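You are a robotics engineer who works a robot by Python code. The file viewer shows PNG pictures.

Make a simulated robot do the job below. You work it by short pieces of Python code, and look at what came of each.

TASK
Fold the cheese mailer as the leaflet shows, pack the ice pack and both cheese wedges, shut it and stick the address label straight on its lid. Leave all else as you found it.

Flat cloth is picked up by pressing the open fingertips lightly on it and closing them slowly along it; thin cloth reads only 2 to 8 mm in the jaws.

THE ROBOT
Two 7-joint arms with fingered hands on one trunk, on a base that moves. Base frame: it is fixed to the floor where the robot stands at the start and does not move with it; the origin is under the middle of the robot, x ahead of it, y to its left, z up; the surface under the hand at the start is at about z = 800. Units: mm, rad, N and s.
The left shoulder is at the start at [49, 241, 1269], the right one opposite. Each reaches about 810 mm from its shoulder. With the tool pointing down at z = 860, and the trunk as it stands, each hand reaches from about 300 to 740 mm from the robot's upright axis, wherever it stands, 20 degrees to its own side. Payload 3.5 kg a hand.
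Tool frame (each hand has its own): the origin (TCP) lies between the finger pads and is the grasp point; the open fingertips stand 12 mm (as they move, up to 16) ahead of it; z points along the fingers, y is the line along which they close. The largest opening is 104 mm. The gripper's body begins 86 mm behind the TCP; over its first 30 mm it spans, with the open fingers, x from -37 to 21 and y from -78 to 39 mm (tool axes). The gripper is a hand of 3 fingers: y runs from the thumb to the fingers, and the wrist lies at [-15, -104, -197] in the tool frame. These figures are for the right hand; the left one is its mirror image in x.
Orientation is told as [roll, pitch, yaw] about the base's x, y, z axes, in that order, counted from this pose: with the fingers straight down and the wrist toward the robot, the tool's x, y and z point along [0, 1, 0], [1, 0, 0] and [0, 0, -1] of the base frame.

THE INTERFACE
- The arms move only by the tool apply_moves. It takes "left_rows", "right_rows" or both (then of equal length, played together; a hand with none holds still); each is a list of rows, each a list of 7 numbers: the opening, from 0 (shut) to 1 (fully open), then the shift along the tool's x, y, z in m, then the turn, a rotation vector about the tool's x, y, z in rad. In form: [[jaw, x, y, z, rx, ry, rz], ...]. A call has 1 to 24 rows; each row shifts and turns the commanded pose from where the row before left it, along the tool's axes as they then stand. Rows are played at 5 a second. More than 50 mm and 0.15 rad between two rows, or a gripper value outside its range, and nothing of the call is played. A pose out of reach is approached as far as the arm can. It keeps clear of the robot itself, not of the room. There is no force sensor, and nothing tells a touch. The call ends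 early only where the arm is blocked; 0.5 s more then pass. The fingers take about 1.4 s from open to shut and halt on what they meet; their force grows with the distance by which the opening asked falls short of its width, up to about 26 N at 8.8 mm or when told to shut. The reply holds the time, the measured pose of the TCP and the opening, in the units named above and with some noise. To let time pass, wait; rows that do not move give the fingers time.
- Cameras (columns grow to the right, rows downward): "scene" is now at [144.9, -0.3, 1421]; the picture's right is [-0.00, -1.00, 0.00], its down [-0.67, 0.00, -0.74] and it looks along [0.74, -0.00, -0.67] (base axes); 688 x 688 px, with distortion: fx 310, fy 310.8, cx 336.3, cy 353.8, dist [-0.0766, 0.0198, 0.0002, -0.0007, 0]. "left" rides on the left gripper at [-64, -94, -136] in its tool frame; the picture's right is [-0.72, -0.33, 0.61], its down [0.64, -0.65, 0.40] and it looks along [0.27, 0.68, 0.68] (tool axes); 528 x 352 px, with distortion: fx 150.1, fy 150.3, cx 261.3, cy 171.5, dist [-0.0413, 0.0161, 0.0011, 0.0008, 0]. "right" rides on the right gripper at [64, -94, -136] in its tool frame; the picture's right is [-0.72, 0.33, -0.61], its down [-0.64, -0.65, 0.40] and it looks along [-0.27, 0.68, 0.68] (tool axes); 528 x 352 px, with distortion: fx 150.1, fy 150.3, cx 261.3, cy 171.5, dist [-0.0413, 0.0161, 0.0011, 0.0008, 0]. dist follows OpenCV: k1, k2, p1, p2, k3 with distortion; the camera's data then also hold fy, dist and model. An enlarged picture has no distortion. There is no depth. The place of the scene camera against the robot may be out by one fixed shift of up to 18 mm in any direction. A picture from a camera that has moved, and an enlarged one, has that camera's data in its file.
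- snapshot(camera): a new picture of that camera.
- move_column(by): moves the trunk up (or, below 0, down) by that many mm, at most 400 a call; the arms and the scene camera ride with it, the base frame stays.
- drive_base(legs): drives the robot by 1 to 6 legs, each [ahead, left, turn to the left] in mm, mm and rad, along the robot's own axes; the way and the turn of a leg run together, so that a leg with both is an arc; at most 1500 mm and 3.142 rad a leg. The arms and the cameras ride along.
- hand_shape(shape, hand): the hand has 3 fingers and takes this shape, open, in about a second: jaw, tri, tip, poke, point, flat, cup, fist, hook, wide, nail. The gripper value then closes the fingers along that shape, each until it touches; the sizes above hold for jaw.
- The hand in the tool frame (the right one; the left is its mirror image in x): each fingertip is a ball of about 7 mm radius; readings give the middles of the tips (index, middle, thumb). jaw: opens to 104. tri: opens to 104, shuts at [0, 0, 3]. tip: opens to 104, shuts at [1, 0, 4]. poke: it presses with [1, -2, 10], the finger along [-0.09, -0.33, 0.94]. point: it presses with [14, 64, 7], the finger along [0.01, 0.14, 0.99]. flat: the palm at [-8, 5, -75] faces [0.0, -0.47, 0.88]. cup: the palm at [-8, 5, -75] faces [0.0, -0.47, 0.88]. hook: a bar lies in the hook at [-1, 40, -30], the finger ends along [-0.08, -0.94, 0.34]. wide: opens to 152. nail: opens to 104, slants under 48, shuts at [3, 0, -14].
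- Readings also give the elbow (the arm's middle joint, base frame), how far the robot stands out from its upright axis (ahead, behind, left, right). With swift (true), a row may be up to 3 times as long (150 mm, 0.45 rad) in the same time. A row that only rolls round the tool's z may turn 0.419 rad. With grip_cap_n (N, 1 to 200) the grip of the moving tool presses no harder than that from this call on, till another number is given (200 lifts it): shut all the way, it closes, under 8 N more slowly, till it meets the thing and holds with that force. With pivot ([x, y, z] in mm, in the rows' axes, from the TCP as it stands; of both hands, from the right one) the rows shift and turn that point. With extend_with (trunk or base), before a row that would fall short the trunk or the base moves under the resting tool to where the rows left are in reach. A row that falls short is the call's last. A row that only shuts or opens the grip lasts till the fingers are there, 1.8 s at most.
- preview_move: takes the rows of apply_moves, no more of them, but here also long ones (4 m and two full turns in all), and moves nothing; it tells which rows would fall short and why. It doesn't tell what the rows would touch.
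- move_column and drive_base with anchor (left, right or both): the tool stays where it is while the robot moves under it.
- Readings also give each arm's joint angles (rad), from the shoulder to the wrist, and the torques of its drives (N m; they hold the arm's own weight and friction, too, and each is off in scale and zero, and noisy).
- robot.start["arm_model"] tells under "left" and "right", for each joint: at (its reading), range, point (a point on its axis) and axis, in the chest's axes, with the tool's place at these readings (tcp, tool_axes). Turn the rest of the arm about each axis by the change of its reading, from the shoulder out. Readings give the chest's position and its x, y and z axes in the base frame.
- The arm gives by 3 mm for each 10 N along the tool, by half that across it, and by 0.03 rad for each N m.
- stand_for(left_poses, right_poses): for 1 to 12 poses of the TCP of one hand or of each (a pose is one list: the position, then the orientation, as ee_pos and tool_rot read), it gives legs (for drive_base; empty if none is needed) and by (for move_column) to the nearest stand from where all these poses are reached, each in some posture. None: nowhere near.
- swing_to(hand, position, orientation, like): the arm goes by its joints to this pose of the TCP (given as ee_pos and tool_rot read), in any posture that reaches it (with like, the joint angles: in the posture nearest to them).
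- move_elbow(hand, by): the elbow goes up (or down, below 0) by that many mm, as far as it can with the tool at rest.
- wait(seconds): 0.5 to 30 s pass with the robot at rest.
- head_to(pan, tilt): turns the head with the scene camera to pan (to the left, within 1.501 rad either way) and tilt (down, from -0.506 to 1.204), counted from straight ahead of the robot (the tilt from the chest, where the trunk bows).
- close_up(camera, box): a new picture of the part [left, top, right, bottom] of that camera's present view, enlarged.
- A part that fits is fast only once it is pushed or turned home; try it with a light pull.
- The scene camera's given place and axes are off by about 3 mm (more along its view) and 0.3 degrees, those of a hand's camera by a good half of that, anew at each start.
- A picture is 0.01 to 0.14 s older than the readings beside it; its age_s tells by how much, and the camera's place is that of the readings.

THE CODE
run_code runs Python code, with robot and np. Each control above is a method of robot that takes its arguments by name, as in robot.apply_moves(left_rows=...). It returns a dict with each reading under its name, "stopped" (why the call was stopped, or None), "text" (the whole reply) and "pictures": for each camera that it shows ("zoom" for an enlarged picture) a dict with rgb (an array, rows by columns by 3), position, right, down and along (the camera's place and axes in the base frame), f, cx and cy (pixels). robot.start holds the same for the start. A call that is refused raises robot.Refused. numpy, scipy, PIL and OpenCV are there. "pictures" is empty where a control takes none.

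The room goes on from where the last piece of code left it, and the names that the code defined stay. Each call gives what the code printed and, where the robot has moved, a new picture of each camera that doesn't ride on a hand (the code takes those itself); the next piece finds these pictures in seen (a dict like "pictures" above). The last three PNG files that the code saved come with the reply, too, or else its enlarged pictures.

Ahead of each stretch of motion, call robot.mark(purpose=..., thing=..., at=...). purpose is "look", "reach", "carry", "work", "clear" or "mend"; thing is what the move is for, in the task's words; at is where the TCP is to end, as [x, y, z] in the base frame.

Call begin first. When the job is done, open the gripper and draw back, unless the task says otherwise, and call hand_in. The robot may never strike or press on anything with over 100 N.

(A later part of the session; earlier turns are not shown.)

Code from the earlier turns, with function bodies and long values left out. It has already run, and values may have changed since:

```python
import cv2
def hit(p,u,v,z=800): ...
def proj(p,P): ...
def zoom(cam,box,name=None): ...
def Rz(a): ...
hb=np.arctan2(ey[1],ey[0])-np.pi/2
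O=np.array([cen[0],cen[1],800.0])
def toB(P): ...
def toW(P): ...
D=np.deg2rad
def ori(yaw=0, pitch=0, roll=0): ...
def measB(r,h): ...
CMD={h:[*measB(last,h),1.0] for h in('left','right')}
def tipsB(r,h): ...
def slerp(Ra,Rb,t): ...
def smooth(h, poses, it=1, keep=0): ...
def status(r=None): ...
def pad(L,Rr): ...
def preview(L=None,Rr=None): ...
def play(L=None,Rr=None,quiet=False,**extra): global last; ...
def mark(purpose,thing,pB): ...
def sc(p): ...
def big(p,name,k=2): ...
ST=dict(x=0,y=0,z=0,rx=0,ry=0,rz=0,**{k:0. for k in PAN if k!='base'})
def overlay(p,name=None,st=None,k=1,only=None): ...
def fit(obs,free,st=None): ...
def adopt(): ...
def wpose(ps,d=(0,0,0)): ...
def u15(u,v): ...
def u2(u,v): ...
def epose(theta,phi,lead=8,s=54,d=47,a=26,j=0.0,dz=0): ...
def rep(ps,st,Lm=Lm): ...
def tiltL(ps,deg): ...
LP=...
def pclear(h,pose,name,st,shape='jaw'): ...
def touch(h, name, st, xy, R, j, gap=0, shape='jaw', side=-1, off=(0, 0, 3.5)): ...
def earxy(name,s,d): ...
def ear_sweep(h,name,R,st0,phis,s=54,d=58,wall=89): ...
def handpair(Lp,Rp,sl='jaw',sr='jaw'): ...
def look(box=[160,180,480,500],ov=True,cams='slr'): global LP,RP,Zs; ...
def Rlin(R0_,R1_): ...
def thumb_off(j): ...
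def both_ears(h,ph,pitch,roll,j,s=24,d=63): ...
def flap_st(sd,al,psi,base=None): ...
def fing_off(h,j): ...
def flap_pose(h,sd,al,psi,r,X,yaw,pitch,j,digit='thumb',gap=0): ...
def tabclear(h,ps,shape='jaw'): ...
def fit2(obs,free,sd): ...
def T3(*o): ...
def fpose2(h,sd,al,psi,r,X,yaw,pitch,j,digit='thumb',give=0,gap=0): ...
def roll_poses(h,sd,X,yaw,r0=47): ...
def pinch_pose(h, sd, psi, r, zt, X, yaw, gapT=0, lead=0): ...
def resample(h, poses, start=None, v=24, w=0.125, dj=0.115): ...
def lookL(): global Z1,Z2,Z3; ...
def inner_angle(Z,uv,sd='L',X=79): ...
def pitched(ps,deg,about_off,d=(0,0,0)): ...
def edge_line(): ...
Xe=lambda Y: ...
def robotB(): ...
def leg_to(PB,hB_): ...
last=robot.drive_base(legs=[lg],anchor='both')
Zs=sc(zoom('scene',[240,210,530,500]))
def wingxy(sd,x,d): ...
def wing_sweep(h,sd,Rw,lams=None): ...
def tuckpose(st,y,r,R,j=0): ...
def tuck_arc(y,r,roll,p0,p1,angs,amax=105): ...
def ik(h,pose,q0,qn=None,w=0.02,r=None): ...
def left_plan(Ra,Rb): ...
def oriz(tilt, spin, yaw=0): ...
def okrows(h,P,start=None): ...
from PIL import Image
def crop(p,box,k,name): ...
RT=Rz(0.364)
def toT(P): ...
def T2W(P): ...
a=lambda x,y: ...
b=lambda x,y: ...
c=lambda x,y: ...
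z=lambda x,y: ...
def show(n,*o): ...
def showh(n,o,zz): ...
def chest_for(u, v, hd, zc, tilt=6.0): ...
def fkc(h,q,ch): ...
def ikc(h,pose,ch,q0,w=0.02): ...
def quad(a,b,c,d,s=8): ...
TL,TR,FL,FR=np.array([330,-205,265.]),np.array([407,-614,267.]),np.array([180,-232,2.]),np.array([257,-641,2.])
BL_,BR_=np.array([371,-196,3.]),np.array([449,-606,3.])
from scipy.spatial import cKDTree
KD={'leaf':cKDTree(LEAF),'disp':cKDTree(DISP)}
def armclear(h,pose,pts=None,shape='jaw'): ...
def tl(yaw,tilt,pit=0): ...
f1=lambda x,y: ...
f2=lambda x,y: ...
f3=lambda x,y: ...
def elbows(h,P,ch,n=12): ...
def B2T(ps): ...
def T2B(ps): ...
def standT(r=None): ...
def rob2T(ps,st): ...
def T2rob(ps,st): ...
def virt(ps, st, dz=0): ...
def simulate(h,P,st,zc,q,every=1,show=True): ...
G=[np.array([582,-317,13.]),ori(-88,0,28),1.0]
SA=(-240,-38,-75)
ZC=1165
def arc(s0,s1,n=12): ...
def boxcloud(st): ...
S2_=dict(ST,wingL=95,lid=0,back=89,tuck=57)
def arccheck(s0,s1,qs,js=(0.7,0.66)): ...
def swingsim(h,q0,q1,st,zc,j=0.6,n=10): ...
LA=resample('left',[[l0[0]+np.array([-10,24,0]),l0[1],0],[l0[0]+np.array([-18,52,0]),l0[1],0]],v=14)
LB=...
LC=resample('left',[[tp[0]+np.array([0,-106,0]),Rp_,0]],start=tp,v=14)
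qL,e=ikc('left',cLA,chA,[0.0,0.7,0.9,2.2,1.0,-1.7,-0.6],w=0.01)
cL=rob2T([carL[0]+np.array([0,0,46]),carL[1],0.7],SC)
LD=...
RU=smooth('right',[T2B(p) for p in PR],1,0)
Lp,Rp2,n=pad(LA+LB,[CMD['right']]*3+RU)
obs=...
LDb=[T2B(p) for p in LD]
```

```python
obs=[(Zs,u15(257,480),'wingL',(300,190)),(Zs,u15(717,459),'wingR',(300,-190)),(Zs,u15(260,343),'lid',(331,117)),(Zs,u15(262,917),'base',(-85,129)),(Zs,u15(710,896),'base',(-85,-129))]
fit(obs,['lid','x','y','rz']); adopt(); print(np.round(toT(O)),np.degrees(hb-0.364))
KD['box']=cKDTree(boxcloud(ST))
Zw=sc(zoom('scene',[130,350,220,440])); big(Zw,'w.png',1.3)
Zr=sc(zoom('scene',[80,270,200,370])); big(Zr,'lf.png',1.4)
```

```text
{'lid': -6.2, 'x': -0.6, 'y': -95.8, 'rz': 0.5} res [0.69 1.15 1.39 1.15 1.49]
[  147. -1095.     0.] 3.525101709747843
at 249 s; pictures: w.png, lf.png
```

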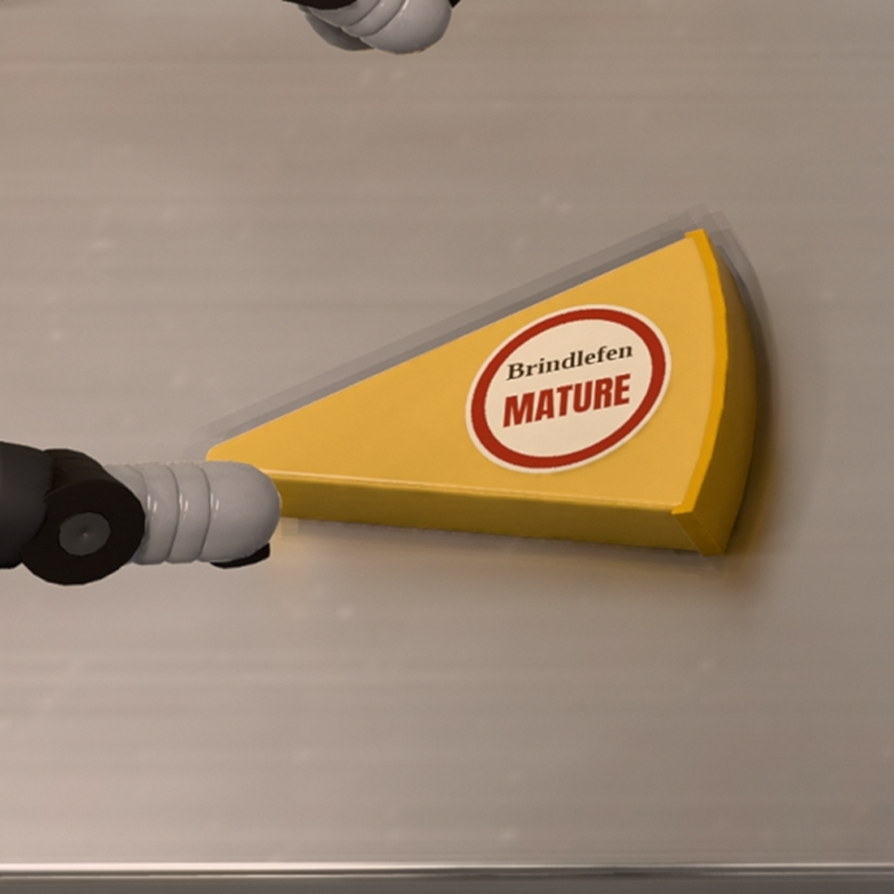

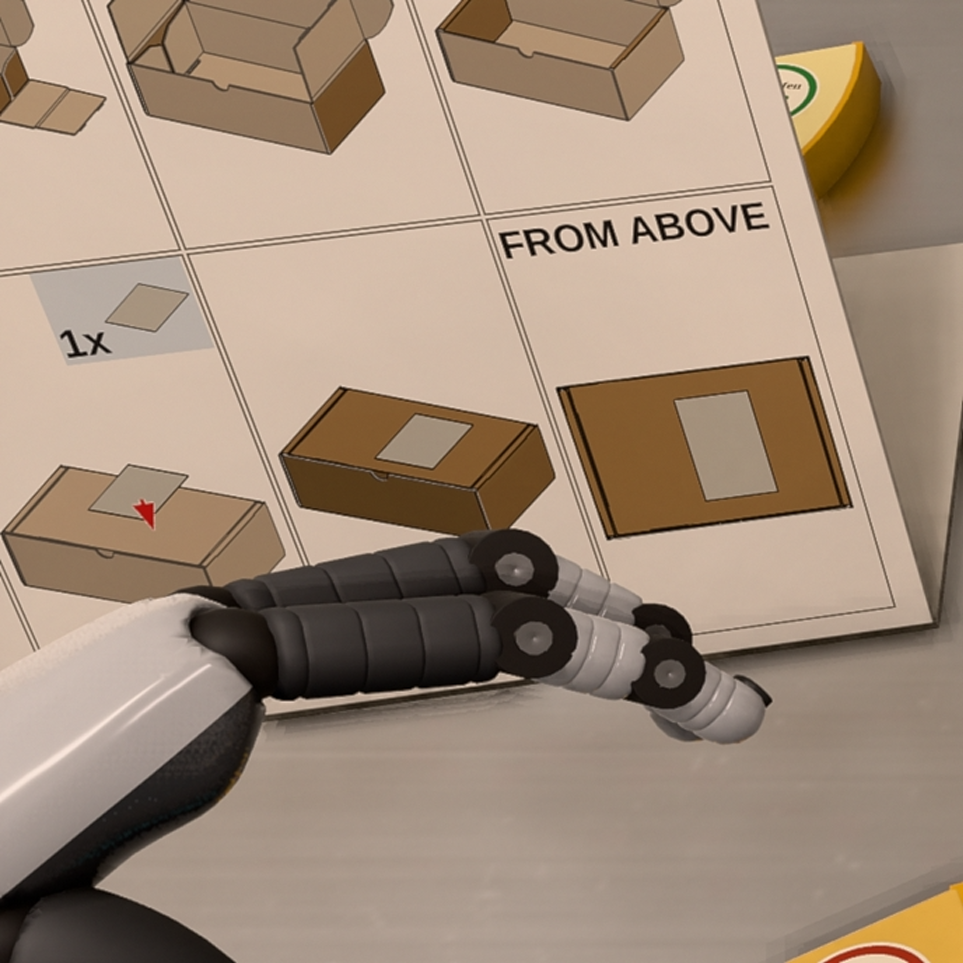

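```python
w=lambda x,y:(Zw,x/1.3-0.4,y/1.3-0.4)
bot=hit(*w(724,554),800)
for H_ in (24,28,32):
    print(H_,np.round(toT(bot),1),[np.round(toT(hit(*w(*p),800+H_)),1).tolist() for p in ((693,511),(703,229),(207,456),(726,350))])
def resync(hs=('left','right')):
    for h in hs:
        p,R=measB(last,h); CMD[h]=[p,R,CMD[h][2]]
def markT(purpose,thing,pT): robot.mark(purpose=purpose,thing=thing,at=[float(x) for x in T2W(pT)])
tgt=T2B(cL); wp_=wpose(tgt)
markT('reach','ice pack',G[0])
last=robot.swing_to(hand='left',position=wp_[:3],orientation=wp_[3:],like=[float(x) for x in qL]); print(last['stopped'])
CMD['left']=[tgt[0],tgt[1],CMD['left'][2]]; status(); print(toT(last['left_elbow']),toT(last['right_elbow']))
```

```text
24 [  82.4 -705.5    0. ] [[79.3, -708.2, 24.0], [149.8, -690.6, 24.0], [92.0, -603.1, 24.0], [118.4, -704.3, 24.0]]
28 [  82.4 -705.5    0. ] [[77.1, -710.2, 28.0], [147.1, -692.7, 28.0], [89.7, -605.9, 28.0], [115.8, -706.4, 28.0]]
32 [  82.4 -705.5    0. ] [[74.8, -712.3, 32.0], [144.3, -694.9, 32.0], [87.4, -608.8, 32.0], [113.3, -708.4, 32.0]]
None
left tcp [-297.31  673.61  171.1 ] err [0.23 0.56 0.1 ] rot err deg [-0.09 -0.15  0.11] gap 73.6 q [-0.49  0.41  1.43  2.29  1.31 -1.68 -0.79]
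right tcp [-129.41 -291.68  160.1 ] err [ 0.11 -1.76 -0.9 ] rot err deg [ 0.21 -0.17  0.22] gap 83.5 q [ 1.99  1.71 -2.08  2.32  0.77 -1.07  1.53]
[-464.42 -598.26  186.7 ] [ -324.49 -1528.1    391.  ]
at 255 s; pictures: scene
```

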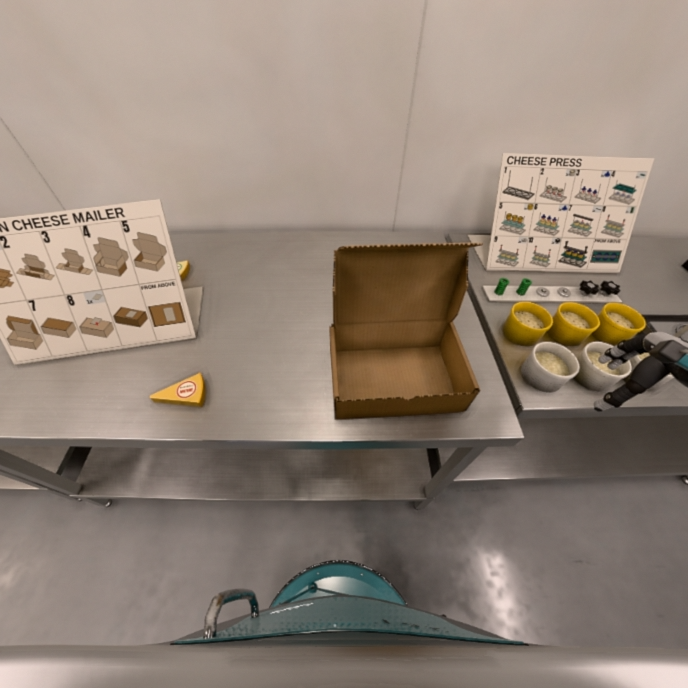

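```python
W1=dict(front=np.array([82,-705.5]),back=np.array([153,-688.]),tip=np.array([95,-600.]),H=19.5)
def legT(st):
    P=toB(T2W([st[0],st[1],0]))[:2]; return leg_to(P,D(st[2])+0.364-hb)
last=robot.move_elbow(hand='right',by=-255); print(last['stopped'],toT(last['right_elbow']),last['right_joint angles'])
last=robot.move_column(by=-46); print(last['stopped'],last['chest position']); resync(); status()
qs=(np.array(last['left_joint angles']),np.array(last['right_joint angles']))
arccheck(standT(),SA,qs); print(legT(SA))
```

```text
None [ -327.37 -1522.18   361.1 ] [2.443, 1.777, -2.468, 2.325, 0.784, -1.161, 1.438]
None [328.5, -952.8, 1165.2]
left tcp [-298.18  672.9   125.6 ] err [0. 0. 0.] rot err deg [0. 0. 0.] gap 73.6 q [-0.7   0.41  1.45  2.29  1.42 -1.47 -0.78]
right tcp [-129.86 -292.69  115.  ] err [0. 0. 0.] rot err deg [0. 0. 0.] gap 83.5 q [ 1.28  1.74 -1.41  2.37  0.75 -0.99  1.63]
[-376 -987    0] [{}, {}]
[-414 -910   -6] [{}, {}]
[-443 -829  -13] [{}, {}]
[-464 -746  -19] [{}, {}]
[-475 -661  -25] [{}, {}]
[-477 -575  -31] [{}, {}]
[-469 -489  -38] [{}, {}]
[-452 -405  -44] [{}, {}]
[-426 -323  -50] [{}, {}]
[-392 -245  -56] [{'leaf': ('mtip', 105)}, {}]
[-349 -170  -63] [{'leaf': ('middle', 93)}, {}]
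[-298 -101  -69] [{'leaf': ('middle', 84), 'tab': ('fore', 119)}, {}]
[-240  -38  -75] [{'leaf': ('middle', 91), 'tab': ('fore', 119)}, {}]
[-505.2100014965497, 898.3252904776355, -1.307996938995747]
at 257 s; pictures: scene
```

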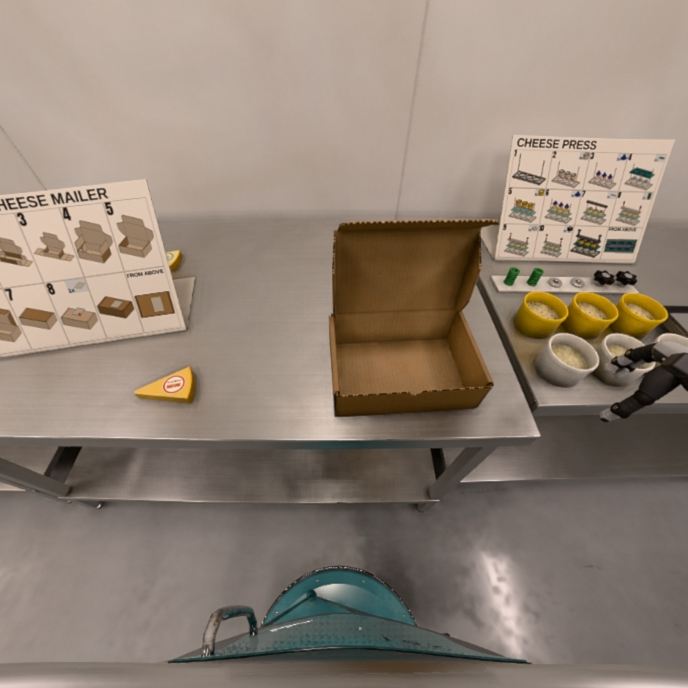

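```python
st=standT(); cpos=toT(last['chest position']); Cax=RT.T@np.array(last['chest axes']).T
off_=Rz(-D(st[2]))@(cpos-np.array([st[0],st[1],0])); Crel=Rz(-D(st[2]))@Cax; print(off_,np.degrees(np.arcsin(Crel[0,2])))
def chest_for(u,v,hd,zc):
    Rr=Rz(D(hd)); return np.array([u,v,0])+Rr@np.array([off_[0],0,0])+np.array([0,0,zc-800.]),Rr@Crel
SA=(-242,-18,-75); chA=chest_for(*SA,ZC)
print('shoulder',np.round(fkc('left',qs[0],chA)[2][1]),'hand',np.round(fkc('left',qs[0],chA)[0]))
d,E=elbows('left',G,chA); print(round(d),[(a,armclear('left',G,pts)['leaf'][1]) for a,pts in E])
markT('reach','ice pack',G[0])
last=robot.drive_base(legs=[legT(SA)]); print(last['stopped'],standT()); resync()
last=robot.head_to(pan=1.05,tilt=0.8)
Sn=sc(robot.snapshot(camera='scene')['pictures']['scene']); LP=robot.snapshot(camera='left')['pictures']['left']; big(LP,'l.png',2)
print(np.round(B2T(CMD['left'])[0]),toT(last['left_elbow']))
```

```text
[ 57.7    3.22 365.2 ] 9.343398967341718
shoulder [ 10. -30. 362.] hand [330. -55. 125.]
549 [(-30, -10), (0, 23), (30, 50), (60, 62), (90, 62)]
None (np.float64(-243.7816415869434), np.float64(-23.339263595388942), np.float64(-76.26068253191256))
[327. -74. 124.] [101.42 186.73 186.2 ]
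at 265 s; pictures: scene, l.png
```

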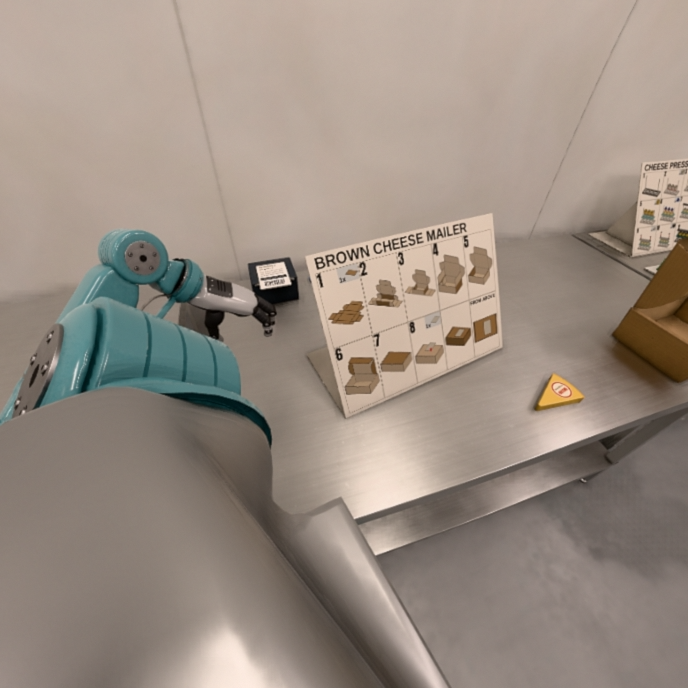

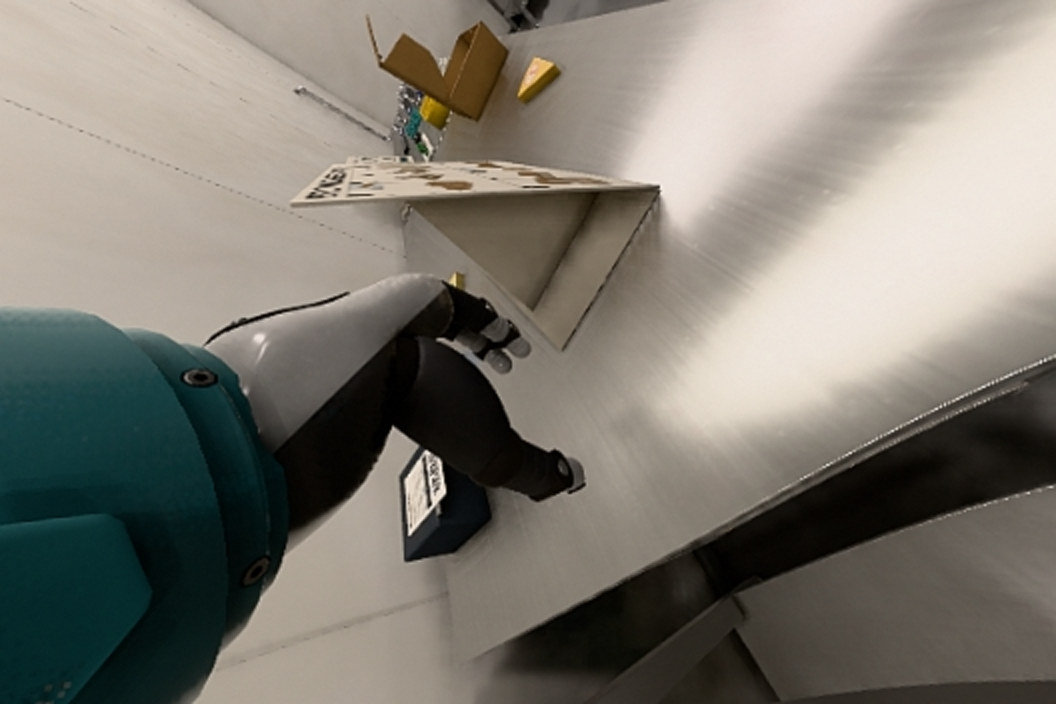

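```python
def drawT(p,polys,name,k=2,col=(0,255,255)):
    im=cv2.resize(np.ascontiguousarray(p['rgb']),None,fx=k,fy=k,interpolation=cv2.INTER_CUBIC)
    for poly in polys:
        poly=np.array(poly,float)
        for a_,b_ in zip(poly,np.roll(poly,-1,0)):
            P=T2W(np.linspace(a_,b_,12)); ok=(P-np.array(p['position']))@np.array(p['along'])>20
            if ok.sum()>1: cv2.polylines(im,[np.round((proj(p,P[ok])+0.5)*k-0.5).astype(np.int32)],False,col,1,cv2.LINE_AA)
    Image.fromarray(im).save(name)
ICE=[[665,-266,14],[533,-280,14],[541,-364,14],[676,-352,14]]
LAB=[[682,-124,68],[678,-204,68],[556,-204,68],[560,-124,68]]
polys=[[FL,FR,TR,TL],[FL,FR,BR_,BL_],ICE,LAB]
drawT(LP,polys,'l.png'); Zs=sc(zoom('scene',[230,200,390,430])); drawT(Zs,polys,'s.png',1.4)
Zlab=sc(zoom('scene',[238,246,308,316])); big(Zlab,'lab.png',1.3)
```

```text
at 265 s; pictures: l.png, s.png, lab.png
```

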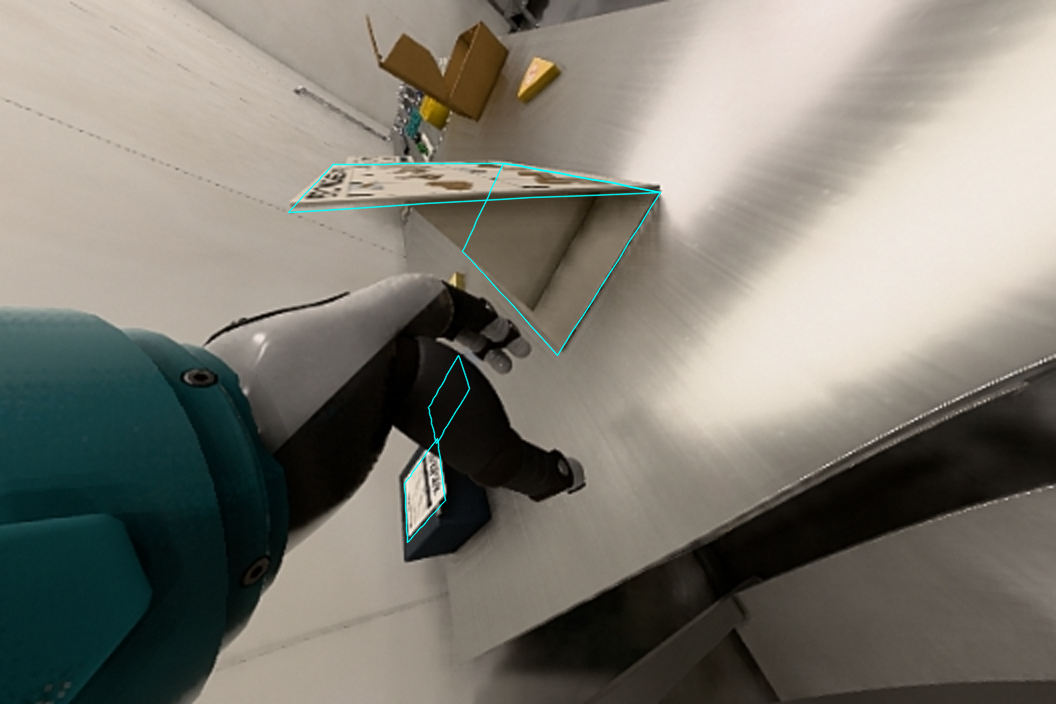

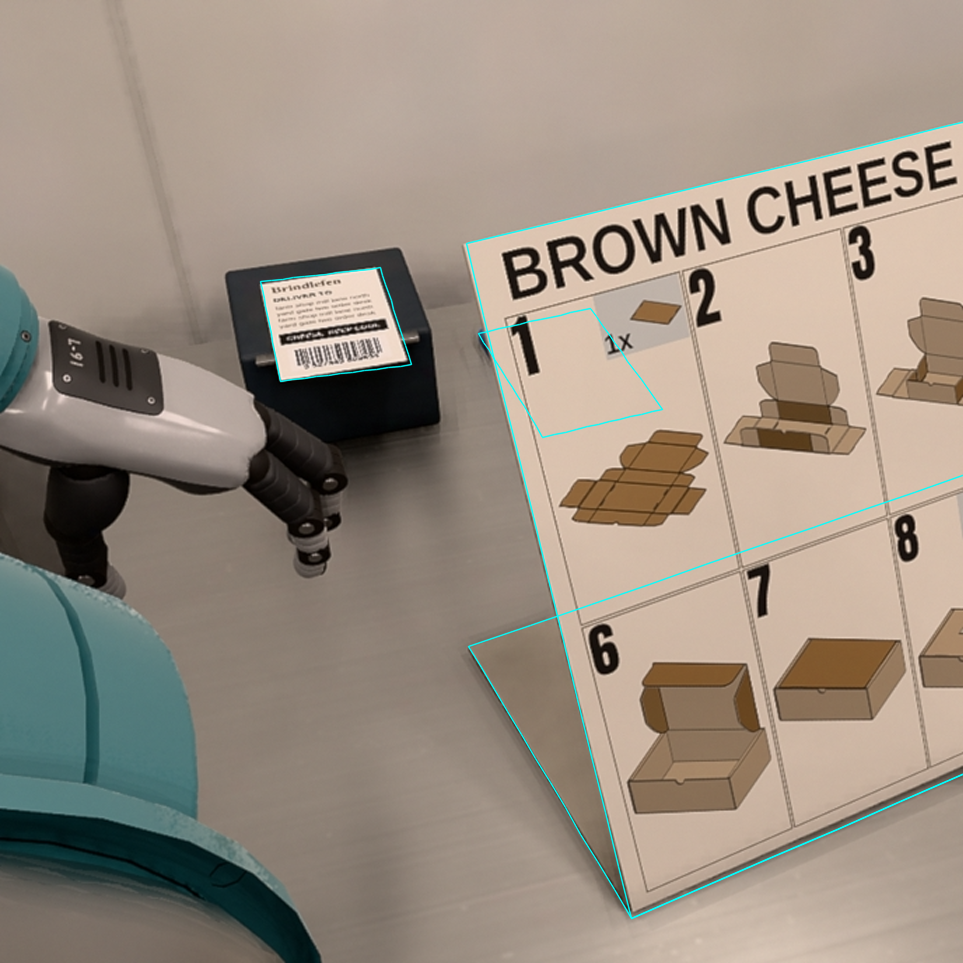

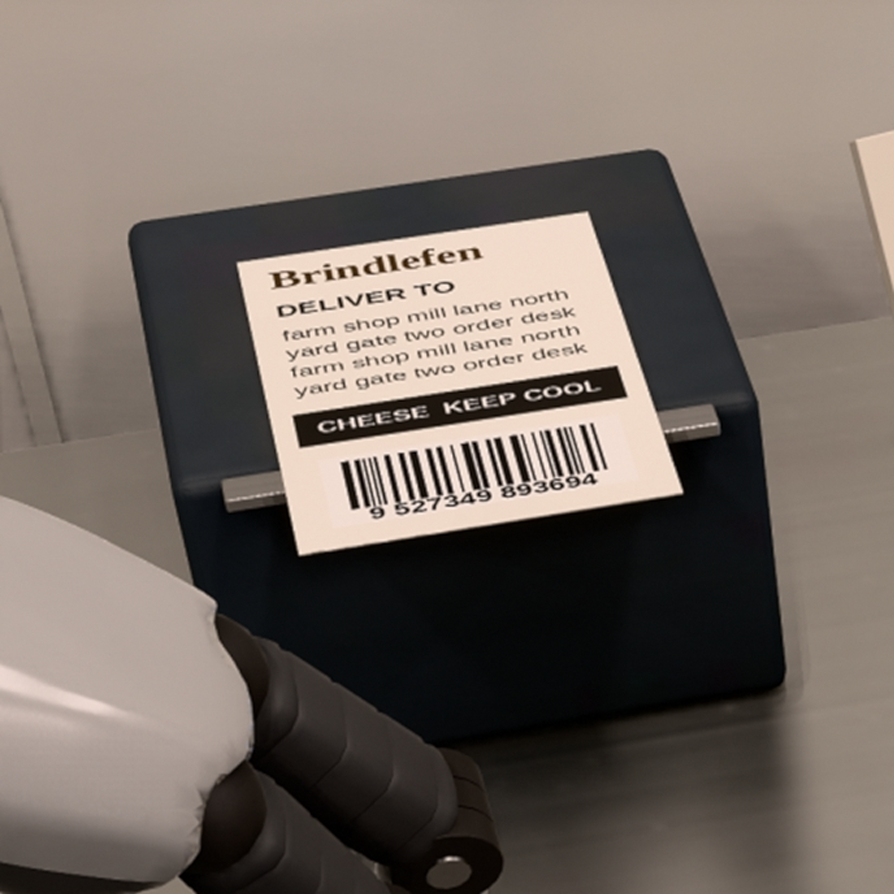

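```python
Zlab0=Zlab; SAr=standT()
G=[np.array([582,-318,12.]),ori(-86,0,26),1.0]
c0=B2T(CMD['left'])
P2=resample('left',[[np.array([415,-140,112.]),ori(-87,0,19),0.95],[np.array([495,-232,96.]),ori(-86,0,24),1],[np.array([545,-296,72.]),G[1],1],[G[0]+np.array([-16,0,36]),G[1],1]],start=c0,v=34)
P2b=smooth('left',[T2B(p) for p in P2],1,0)
simulate('left',[B2T(p) for p in P2b]+[G],SAr,ZC,last['left_joint angles'],1)
t=preview(P2b+[T2B(G)],None)
if t.startswith('every'):
    markT('reach','ice pack',G[0]); play(P2b,None,grip_cap_n=200)
    print(toT(last['left_elbow']))
    LP=robot.snapshot(camera='left')['pictures']['left']; drawT(LP,polys,'l.png')
    Zi=zoom('left',[190,110,400,290]); drawT(Zi,polys,'z.png',2)
```

```text
0 [353 -94 121] [-0.66  0.49  1.38  2.22  1.35 -1.43 -0.75] 0.0 el [125 177 186] {'leaf': ('index', 80), 'disp': ('mtip', 193), 'box': ('middle', 818), 'tab': ('itip', 109)}
1 [ 379 -113  117] [-0.63  0.57  1.31  2.15  1.29 -1.39 -0.74] 0.0 el [149 164 188] {'leaf': ('palm', 73), 'disp': ('mtip', 165), 'box': ('middle', 800), 'tab': ('itip', 105)}
2 [ 404 -133  113] [-0.59  0.65  1.25  2.07  1.24 -1.35 -0.72] 0.0 el [170 150 191] {'leaf': ('palm', 76), 'disp': ('mtip', 138), 'box': ('middle', 783), 'tab': ('itip', 101)}
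3 [ 427 -155  109] [-0.54  0.72  1.17  1.98  1.19 -1.3  -0.71] 0.0 el [191 135 196] {'leaf': ('palm', 83), 'disp': ('mtip', 114), 'box': ('middle', 766), 'tab': ('itip', 97)}
4 [ 449 -179  105] [-0.49  0.8   1.08  1.9   1.15 -1.24 -0.7 ] 0.0 el [210 119 201] {'leaf': ('flange', 87), 'disp': ('mtip', 97), 'box': ('middle', 748), 'tab': ('itip', 93)}
5 [ 470 -203  101] [-0.43  0.88  0.99  1.8   1.11 -1.18 -0.68] 0.0 el [228 101 208] {'leaf': ('flange', 79), 'disp': ('mtip', 89), 'box': ('middle', 731), 'tab': ('itip', 89)}
6 [ 490 -227   96] [-0.36  0.96  0.87  1.7   1.09 -1.11 -0.67] 0.0 el [245  82 217] {'leaf': ('flange', 70), 'disp': ('ttip', 67), 'box': ('middle', 714), 'tab': ('itip', 83)}
7 [ 510 -252   88] [-0.27  1.03  0.73  1.58  1.09 -1.03 -0.67] 0.0 el [260  61 227] {'leaf': ('fore', 67), 'disp': ('ttip', 45), 'box': ('middle', 698), 'tab': ('itip', 76)}
8 [ 529 -276   79] [-0.12  1.1   0.55  1.44  1.1  -0.95 -0.69] 0.0 el [273  37 236] {'leaf': ('fore', 64), 'disp': ('ttip', 26), 'box': ('middle', 683), 'tab': ('itip', 66)}
9 [ 548 -298   66] [ 0.1   1.11  0.34  1.28  1.1  -0.91 -0.75] 0.0 el [279   6 235] {'leaf': ('fore', 60), 'disp': ('ttip', 30), 'box': ('middle', 671), 'tab': ('itip', 53)}
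10 [ 566 -318   48] [ 0.36  1.06  0.18  1.09  1.08 -0.89 -0.88] 0.0 el [279 -30 227] {'leaf': ('fore', 53), 'disp': ('ttip', 38), 'box': ('middle', 662), 'tab': ('itip', 35)}
11 [ 582 -318   12] [ 0.5   0.99  0.12  0.87  1.1  -0.83 -1.07] 0.0 el [275 -57 218] {'leaf': ('fore', 55), 'disp': ('ttip', 29), 'box': ('middle', 670), 'tab': ('itip', -1)}
12 rows: every row is in reach
left fingertips at the last pose, as now bent (base frame): [[948.0, -52.0, 806.0], [962.0, -45.0, 813.0], [916.0, 29.0, 809.0]]
left tcp [466.32 751.2   46.9 ] err [ 0.44  1.52 -1.1 ] rot err deg [ 0.29  0.05 -0.06] gap 101.0 q [ 0.33  1.13  0.08  1.09  1.18 -0.82 -0.84]
right tcp [-653.71  609.84  114.5 ] err [0.08 0.18 0.  ] rot err deg [-0.02 -0.05  0.  ] gap 83.5 q [ 1.29  1.74 -1.41  2.37  0.75 -1.    1.63]
[285.58 -22.55 241.5 ]
at 267 s; pictures: scene, l.png, z.png
```

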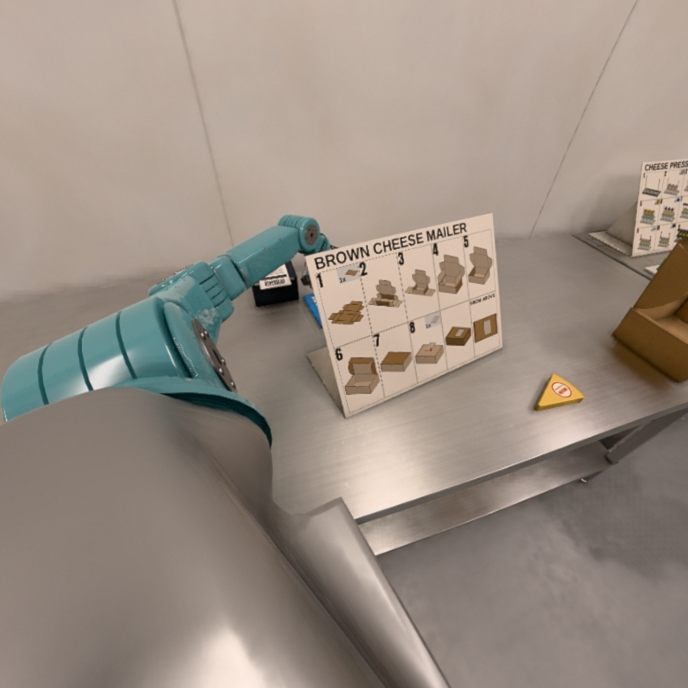

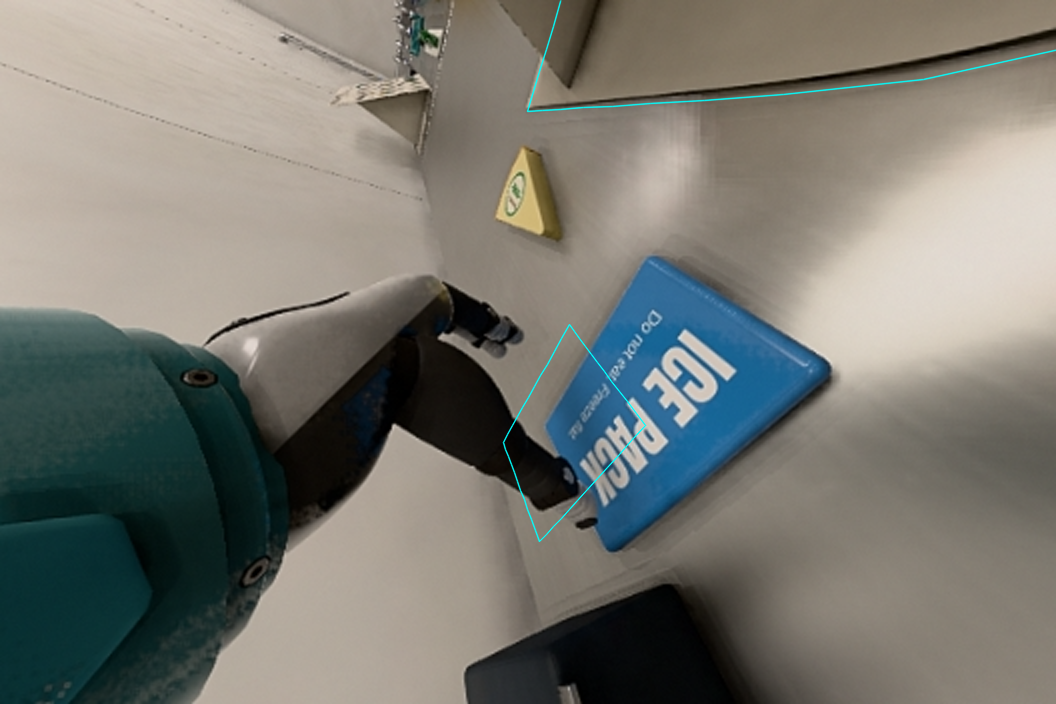

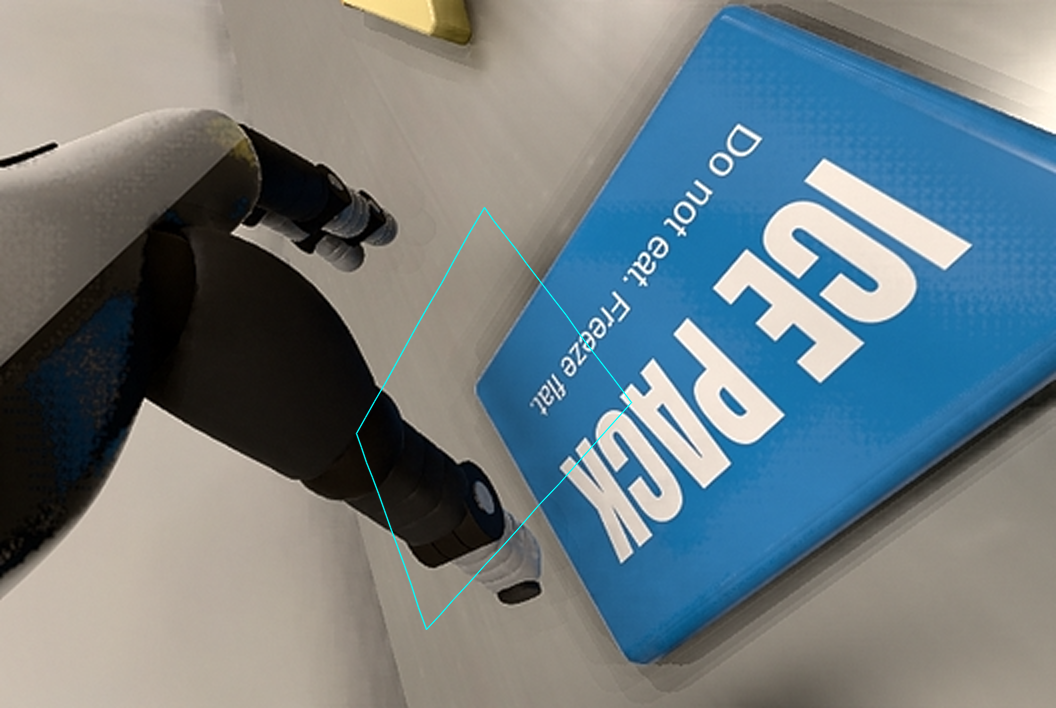

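```python
for p in ((650,257),(829,364),(612,546),(548,427)):
    print(p,np.round(toT(hit(LP,*u2(*p),814)),1))
print('cam',np.round(toT(LP['position'])),LP.get('age_s'))
Zs=sc(zoom('scene',[240,210,380,350])); drawT(Zs,polys,'s.png',1.4)
LP2=robot.snapshot(camera='left')['pictures']['left']; drawT(LP2,polys,'l.png')
print(last['text'])
```

```text
(650, 257) [ 474.3 -341.2   14. ]
(829, 364) [ 462.3 -257.3   14. ]
(612, 546) [ 592.4 -243.2   14. ]
(548, 427) [ 605.  -323.6   14. ]
cam [ 443. -232.  142.] 0.037
time: 267.3
left_ee_pos: [917.9, -14.1, 846.9]
left_tool_rot: [0.453, 0.005, -1.138]
left_finger_gap: 101.0
left_shape: jaw
left_fingertips: [[-6.5, 56.7, 2.7], [11.1, 59.3, 4.8], [0.3, -58.4, 1.5]]
left_joint angles: [0.325, 1.129, 0.082, 1.091, 1.175, -0.824, -0.838]
left_joint torques: [5.75, 13.04, 4.75, 2.67, 0.11, 0.74, 0.06]
left_elbow: [550.9, 160.6, 1041.5]
right_ee_pos: [-43.9, -605.2, 914.5]
right_tool_rot: [0.246, 0.0, -1.575]
right_finger_gap: 83.5
right_shape: jaw
right_fingertips: [[6.7, 47.4, 4.4], [-10.8, 49.3, 3.5], [-0.1, -49.3, 3.2]]
right_joint angles: [1.286, 1.737, -1.412, 2.365, 0.752, -0.997, 1.628]
right_joint torques: [4.39, 4.42, 4.94, 1.06, -0.53, 0.31, -0.01]
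right_elbow: [-354.8, -392.3, 1174.1]
left joints allow a turn about the tool's z of: [0.524, -2.618]
trunk travel left (down, up): [-259.0, 495.0]
robot x, y, heading: [56.6, -28.3, -0.967]
stands out: [554.0, 240.0, 738.0, 608.0]
chest position: [90.0, -78.5, 1165.1]
chest axes: [[0.564, -0.8097, -0.1624], [0.8205, 0.5716, 0.0], [0.0928, -0.1332, 0.9867]]
head pan, tilt: [1.051, 0.799]
at 267 s; pictures: s.png, l.png
```

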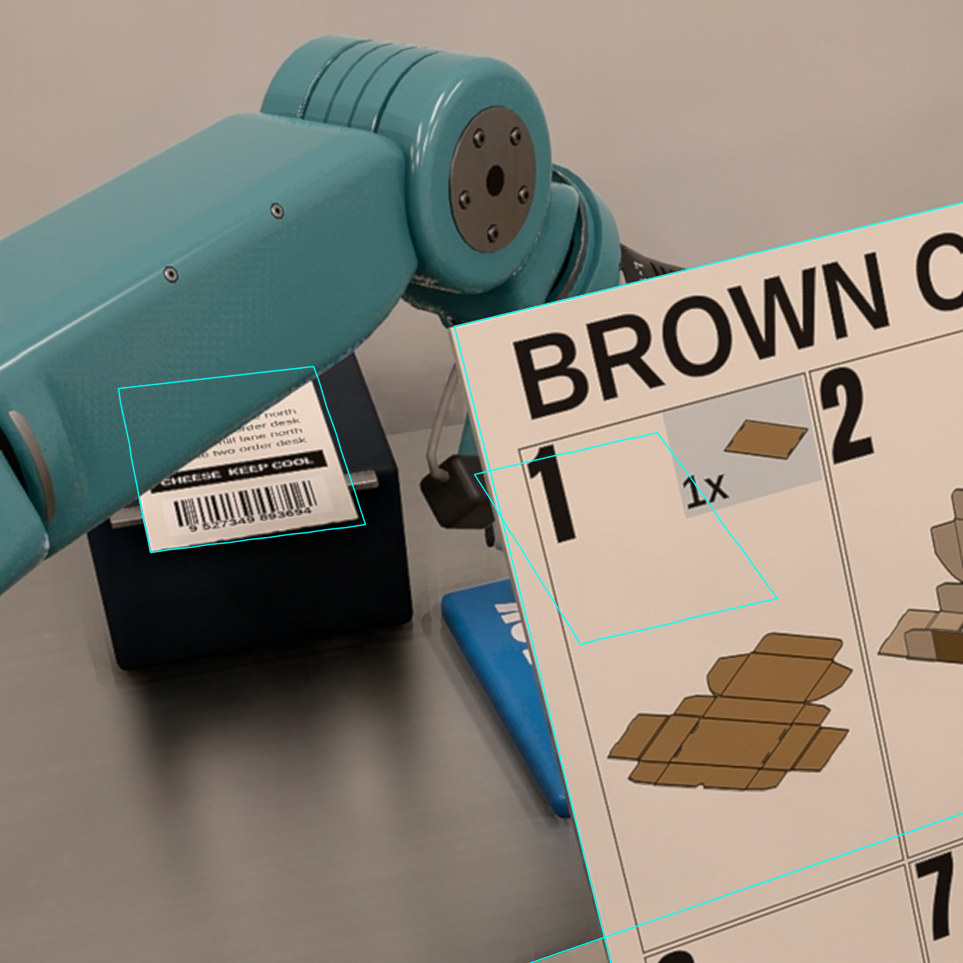

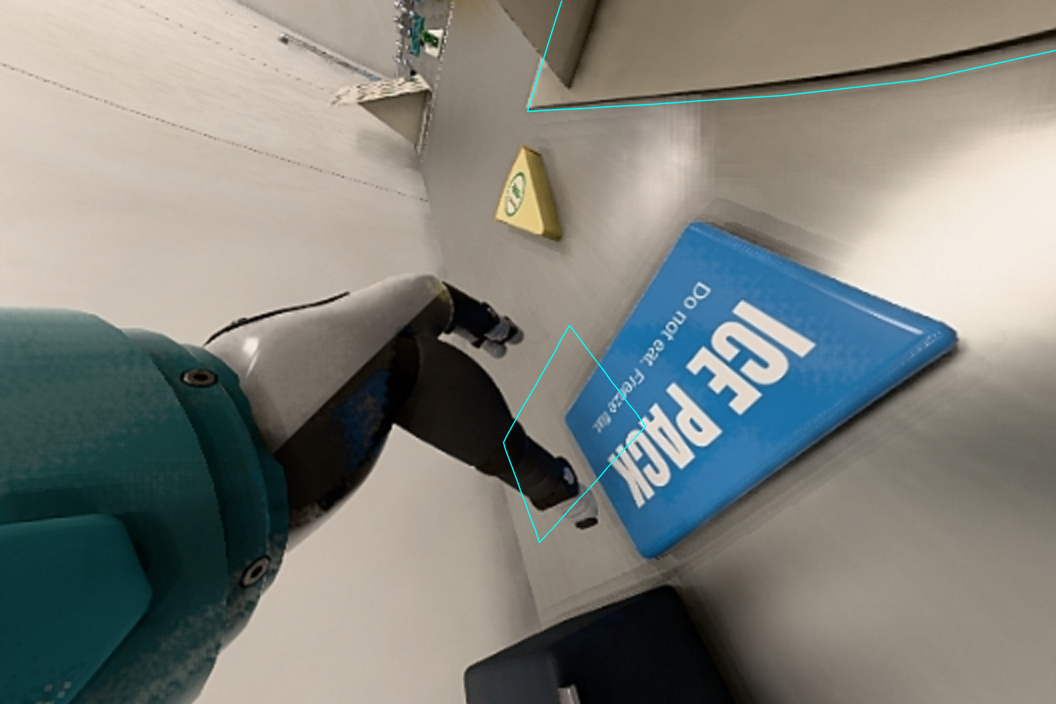

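```python
import time
def icefit(p,zt=14):
    rgb=p['rgb'].astype(int); m=((rgb[...,2]-rgb[...,0]>60)&(rgb[...,2]>90)).astype(np.uint8)
    n,lab,stt,_=cv2.connectedComponentsWithStats(m); k=1+stt[1:,4].argmax()
    cs,_=cv2.findContours((lab==k).astype(np.uint8),cv2.RETR_EXTERNAL,cv2.CHAIN_APPROX_NONE)
    P=np.array([toT(hit(p,u,v,800+zt))[:2] for u,v in cs[0][:,0]],np.float32)
    (cx,cy),(a_,b_),an=cv2.minAreaRect(P)
    if a_<b_: a_,b_,an=b_,a_,an+90
    return np.round([cx,cy,a_,b_,(an+90)%180-90],1)
print(icefit(LP),icefit(LP2))
for i in range(4):
    r=robot.snapshot(camera='left'); LP3=r['pictures']['left']; print(r.get('time'),icefit(LP3)); time.sleep(0.5)
drawT(LP3,polys,'l.png')
```

```text
[ 535.  -291.7  136.    87.9    6.8] [ 512.3 -283.3  135.5   88.     6.7]
None [ 512.3 -283.3  135.4   87.8    6.7]
None [ 512.3 -283.3  135.4   87.8    6.7]
None [ 512.4 -283.3  136.    88.3    6.7]
None [ 512.3 -283.2  135.4   87.8    6.7]
at 267 s; pictures: l.png
```

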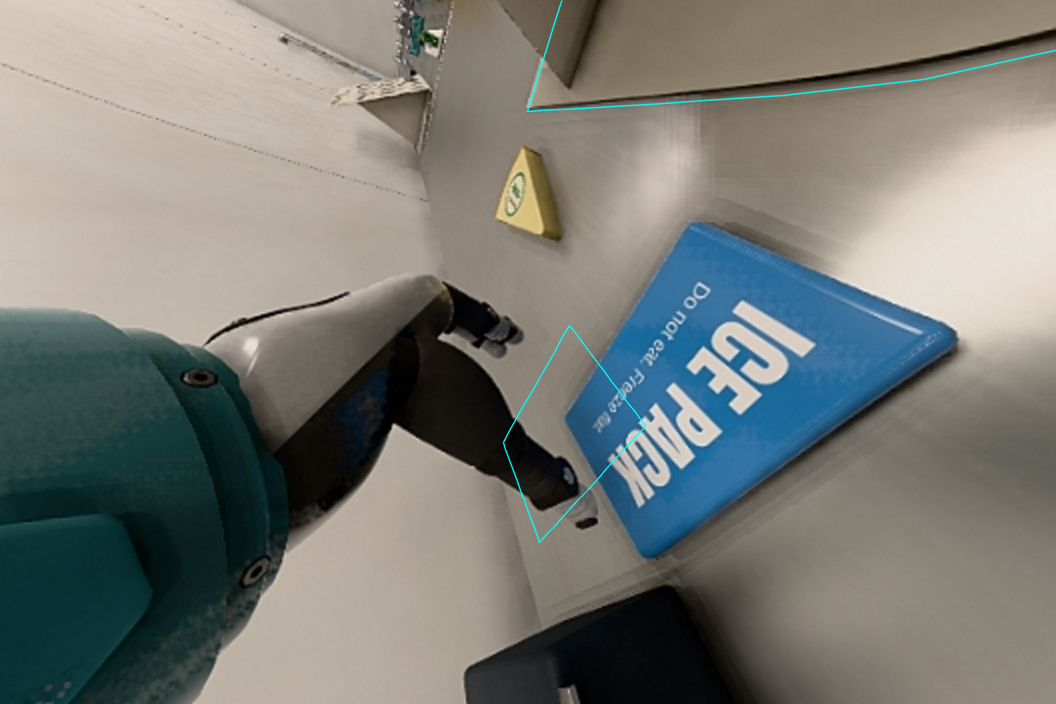

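```python
G=[np.array([512.3,-283.6,12.5]),ori(-83.3,0,14),1.0]
c0=B2T(CMD['left'])
P3=[T2B(p) for p in resample('left',[[np.array([528,-294,44.]),slerp(c0[1],G[1],0.7),1],[G[0]+np.array([0,0,20]),G[1],1]],start=c0,v=24)]
P3=smooth('left',P3,1,0)+[T2B([G[0]+np.array([0,0,8]),G[1],1]),T2B(G)]
simulate('left',[B2T(p) for p in P3],SAr,ZC,last['left_joint angles'],1)
t=preview(P3,None)
if t.startswith('every'):
    markT('reach','ice pack',G[0]); play(P3,None)
    LP=robot.snapshot(camera='left')['pictures']['left']; print(icefit(LP)); big(LP,'l.png',2); print(toT(toW(tipsB(last,'left'))))
```

```text
0 [ 547 -306   46] [ 0.2   1.14  0.18  1.17  1.21 -0.86 -0.76] 0.0 el [285  -6 242] {'leaf': ('fore', 62), 'disp': ('thumb', 43), 'box': ('middle', 665), 'tab': ('itip', 34)}
1 [ 529 -295   42] [ 0.08  1.14  0.28  1.24  1.25 -0.9  -0.71] 0.0 el [281   9 240] {'leaf': ('fore', 67), 'disp': ('thumb', 45), 'box': ('middle', 669), 'tab': ('itip', 30)}
2 [ 512 -284   32] [-0.01  1.11  0.36  1.28  1.27 -0.93 -0.68] 0.0 el [276  21 234] {'leaf': ('fore', 73), 'disp': ('thumb', 55), 'box': ('middle', 674), 'tab': ('itip', 21)}
3 [ 512 -284   20] [ 0.01  1.09  0.34  1.26  1.27 -0.91 -0.7 ] 0.0 el [274  18 229] {'leaf': ('fore', 75), 'disp': ('thumb', 58), 'box': ('middle', 674), 'tab': ('itip', 9)}
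4 [ 512 -284   12] [ 0.02  1.08  0.32  1.24  1.27 -0.9  -0.72] 0.0 el [273  17 226] {'leaf': ('fore', 77), 'disp': ('thumb', 61), 'box': ('middle', 674), 'tab': ('itip', 1)}
5 rows: every row is in reach
left fingertips at the last pose, as now bent (base frame): [[878.0, -57.0, 808.0], [893.0, -51.0, 811.0], [829.0, 49.0, 811.0]]
left tcp [413.69 786.25  11.9 ] err [-0.71 -1.07 -0.6 ] rot err deg [ 0.1   0.25 -0.29] gap 101.0 q [ 0.01  1.1   0.3   1.24  1.3  -0.88 -0.72]
right tcp [-653.85  609.79  114.4 ] err [-0.05  0.13 -0.1 ] rot err deg [0. 0. 0.] gap 83.5 q [ 1.29  1.74 -1.41  2.37  0.75 -0.99  1.63]
[ 489.2 -282.4   91.    87.8    7.2]
[[ 512.35 -341.68    7.62]
 [ 530.13 -342.31    9.76]
 [ 505.79 -226.6    10.63]]
at 269 s; pictures: scene, l.png
```

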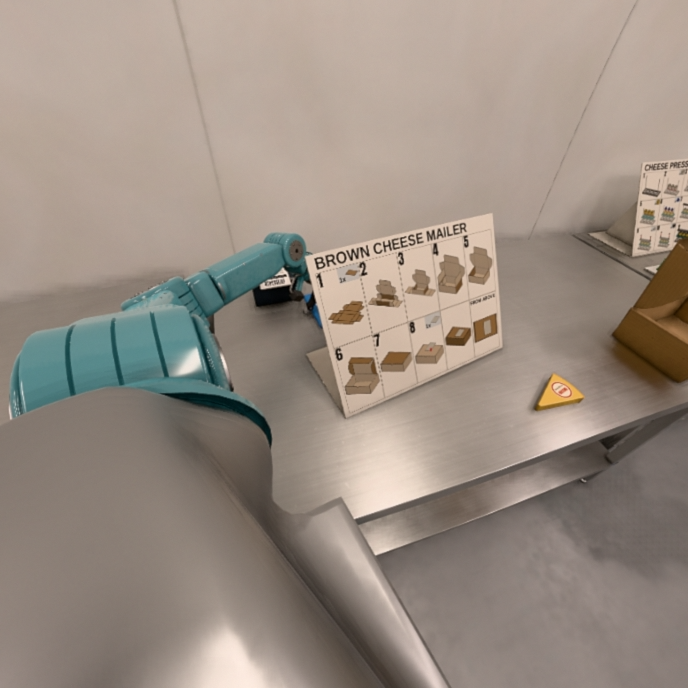

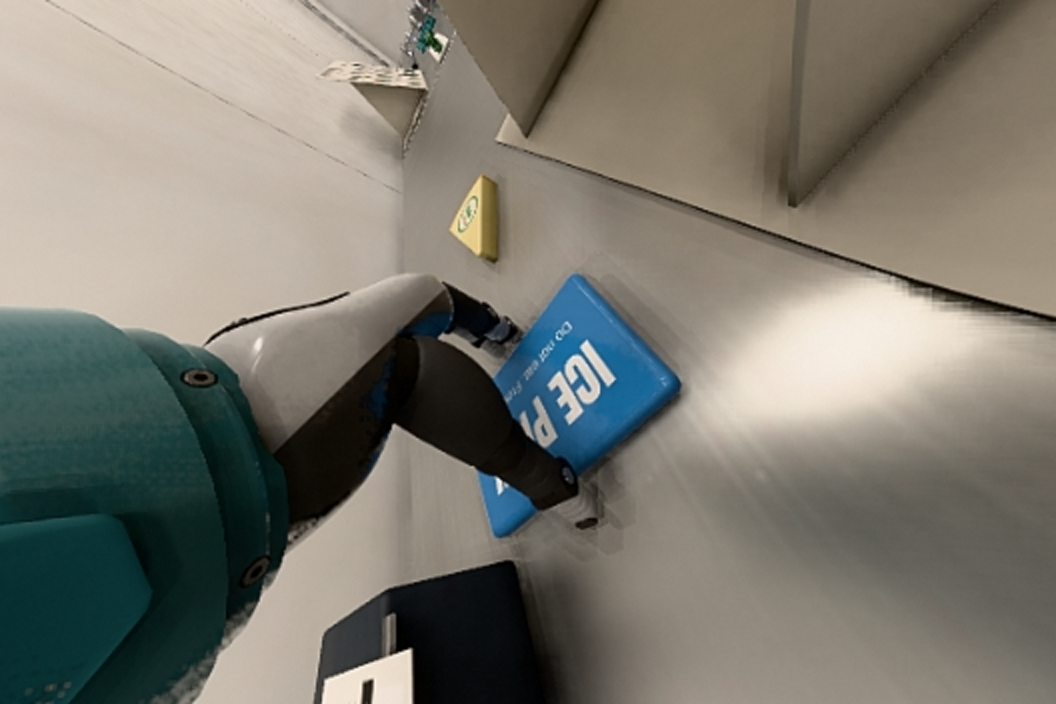

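```python
LPa=LP; Zw2=zoom('left',[192,80,282,140]); big(Zw2,'w.png',2); Zl2=zoom('left',[150,272,270,352]); big(Zl2,'lab.png',2)
g=CMD['left']
markT('work','ice pack, gripping',G[0])
play([[g[0],g[1],0.70]],None,grip_cap_n=18)
print(last['left_finger_gap'],last['left_fingertips'])
markT('carry','ice pack',G[0]+np.array([0,0,30]))
play([[g[0]+np.array([0,0,6]),g[1],0.70],[g[0]+np.array([-2,2,16]),g[1],0.70],[g[0]+np.array([-6,8,32]),g[1],0.70]],None)
print(last['left_finger_gap'],last['left_fingertips'])
LP=robot.snapshot(camera='left')['pictures']['left']; big(LP,'l.png',2)
```

```text
left tcp [413.51 785.13  13.5 ] err [-0.89 -2.2   1.  ] rot err deg [-0.35  0.17 -0.24] gap 92.6 q [ 0.    1.1   0.31  1.24  1.3  -0.88 -0.73]
right tcp [-654.07  609.79  114.3 ] err [-0.27  0.12 -0.2 ] rot err deg [-0.02 -0.05  0.  ] gap 83.5 q [ 1.29  1.74 -1.41  2.37  0.75 -0.99  1.63]
92.6 [[-6.8, 51.0, 5.3], [11.1, 49.5, 5.0], [-0.1, -51.0, 4.0]]
left tcp [407.66 795.46  43.6 ] err [-0.74  0.14 -0.9 ] rot err deg [ 0.16  0.2  -0.18] gap 93.5 q [-0.12  1.13  0.45  1.35  1.29 -0.94 -0.65]
right tcp [-653.71  609.62  114.4 ] err [ 0.09 -0.04 -0.1 ] rot err deg [-0.1   0.05 -0.17] gap 83.5 q [ 1.29  1.74 -1.41  2.37  0.75 -0.99  1.63]
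93.5 [[-5.1, 51.7, 4.6], [11.1, 50.2, 4.1], [-0.2, -50.1, 4.2]]
at 271 s; pictures: scene, w.png, lab.png, l.png
```

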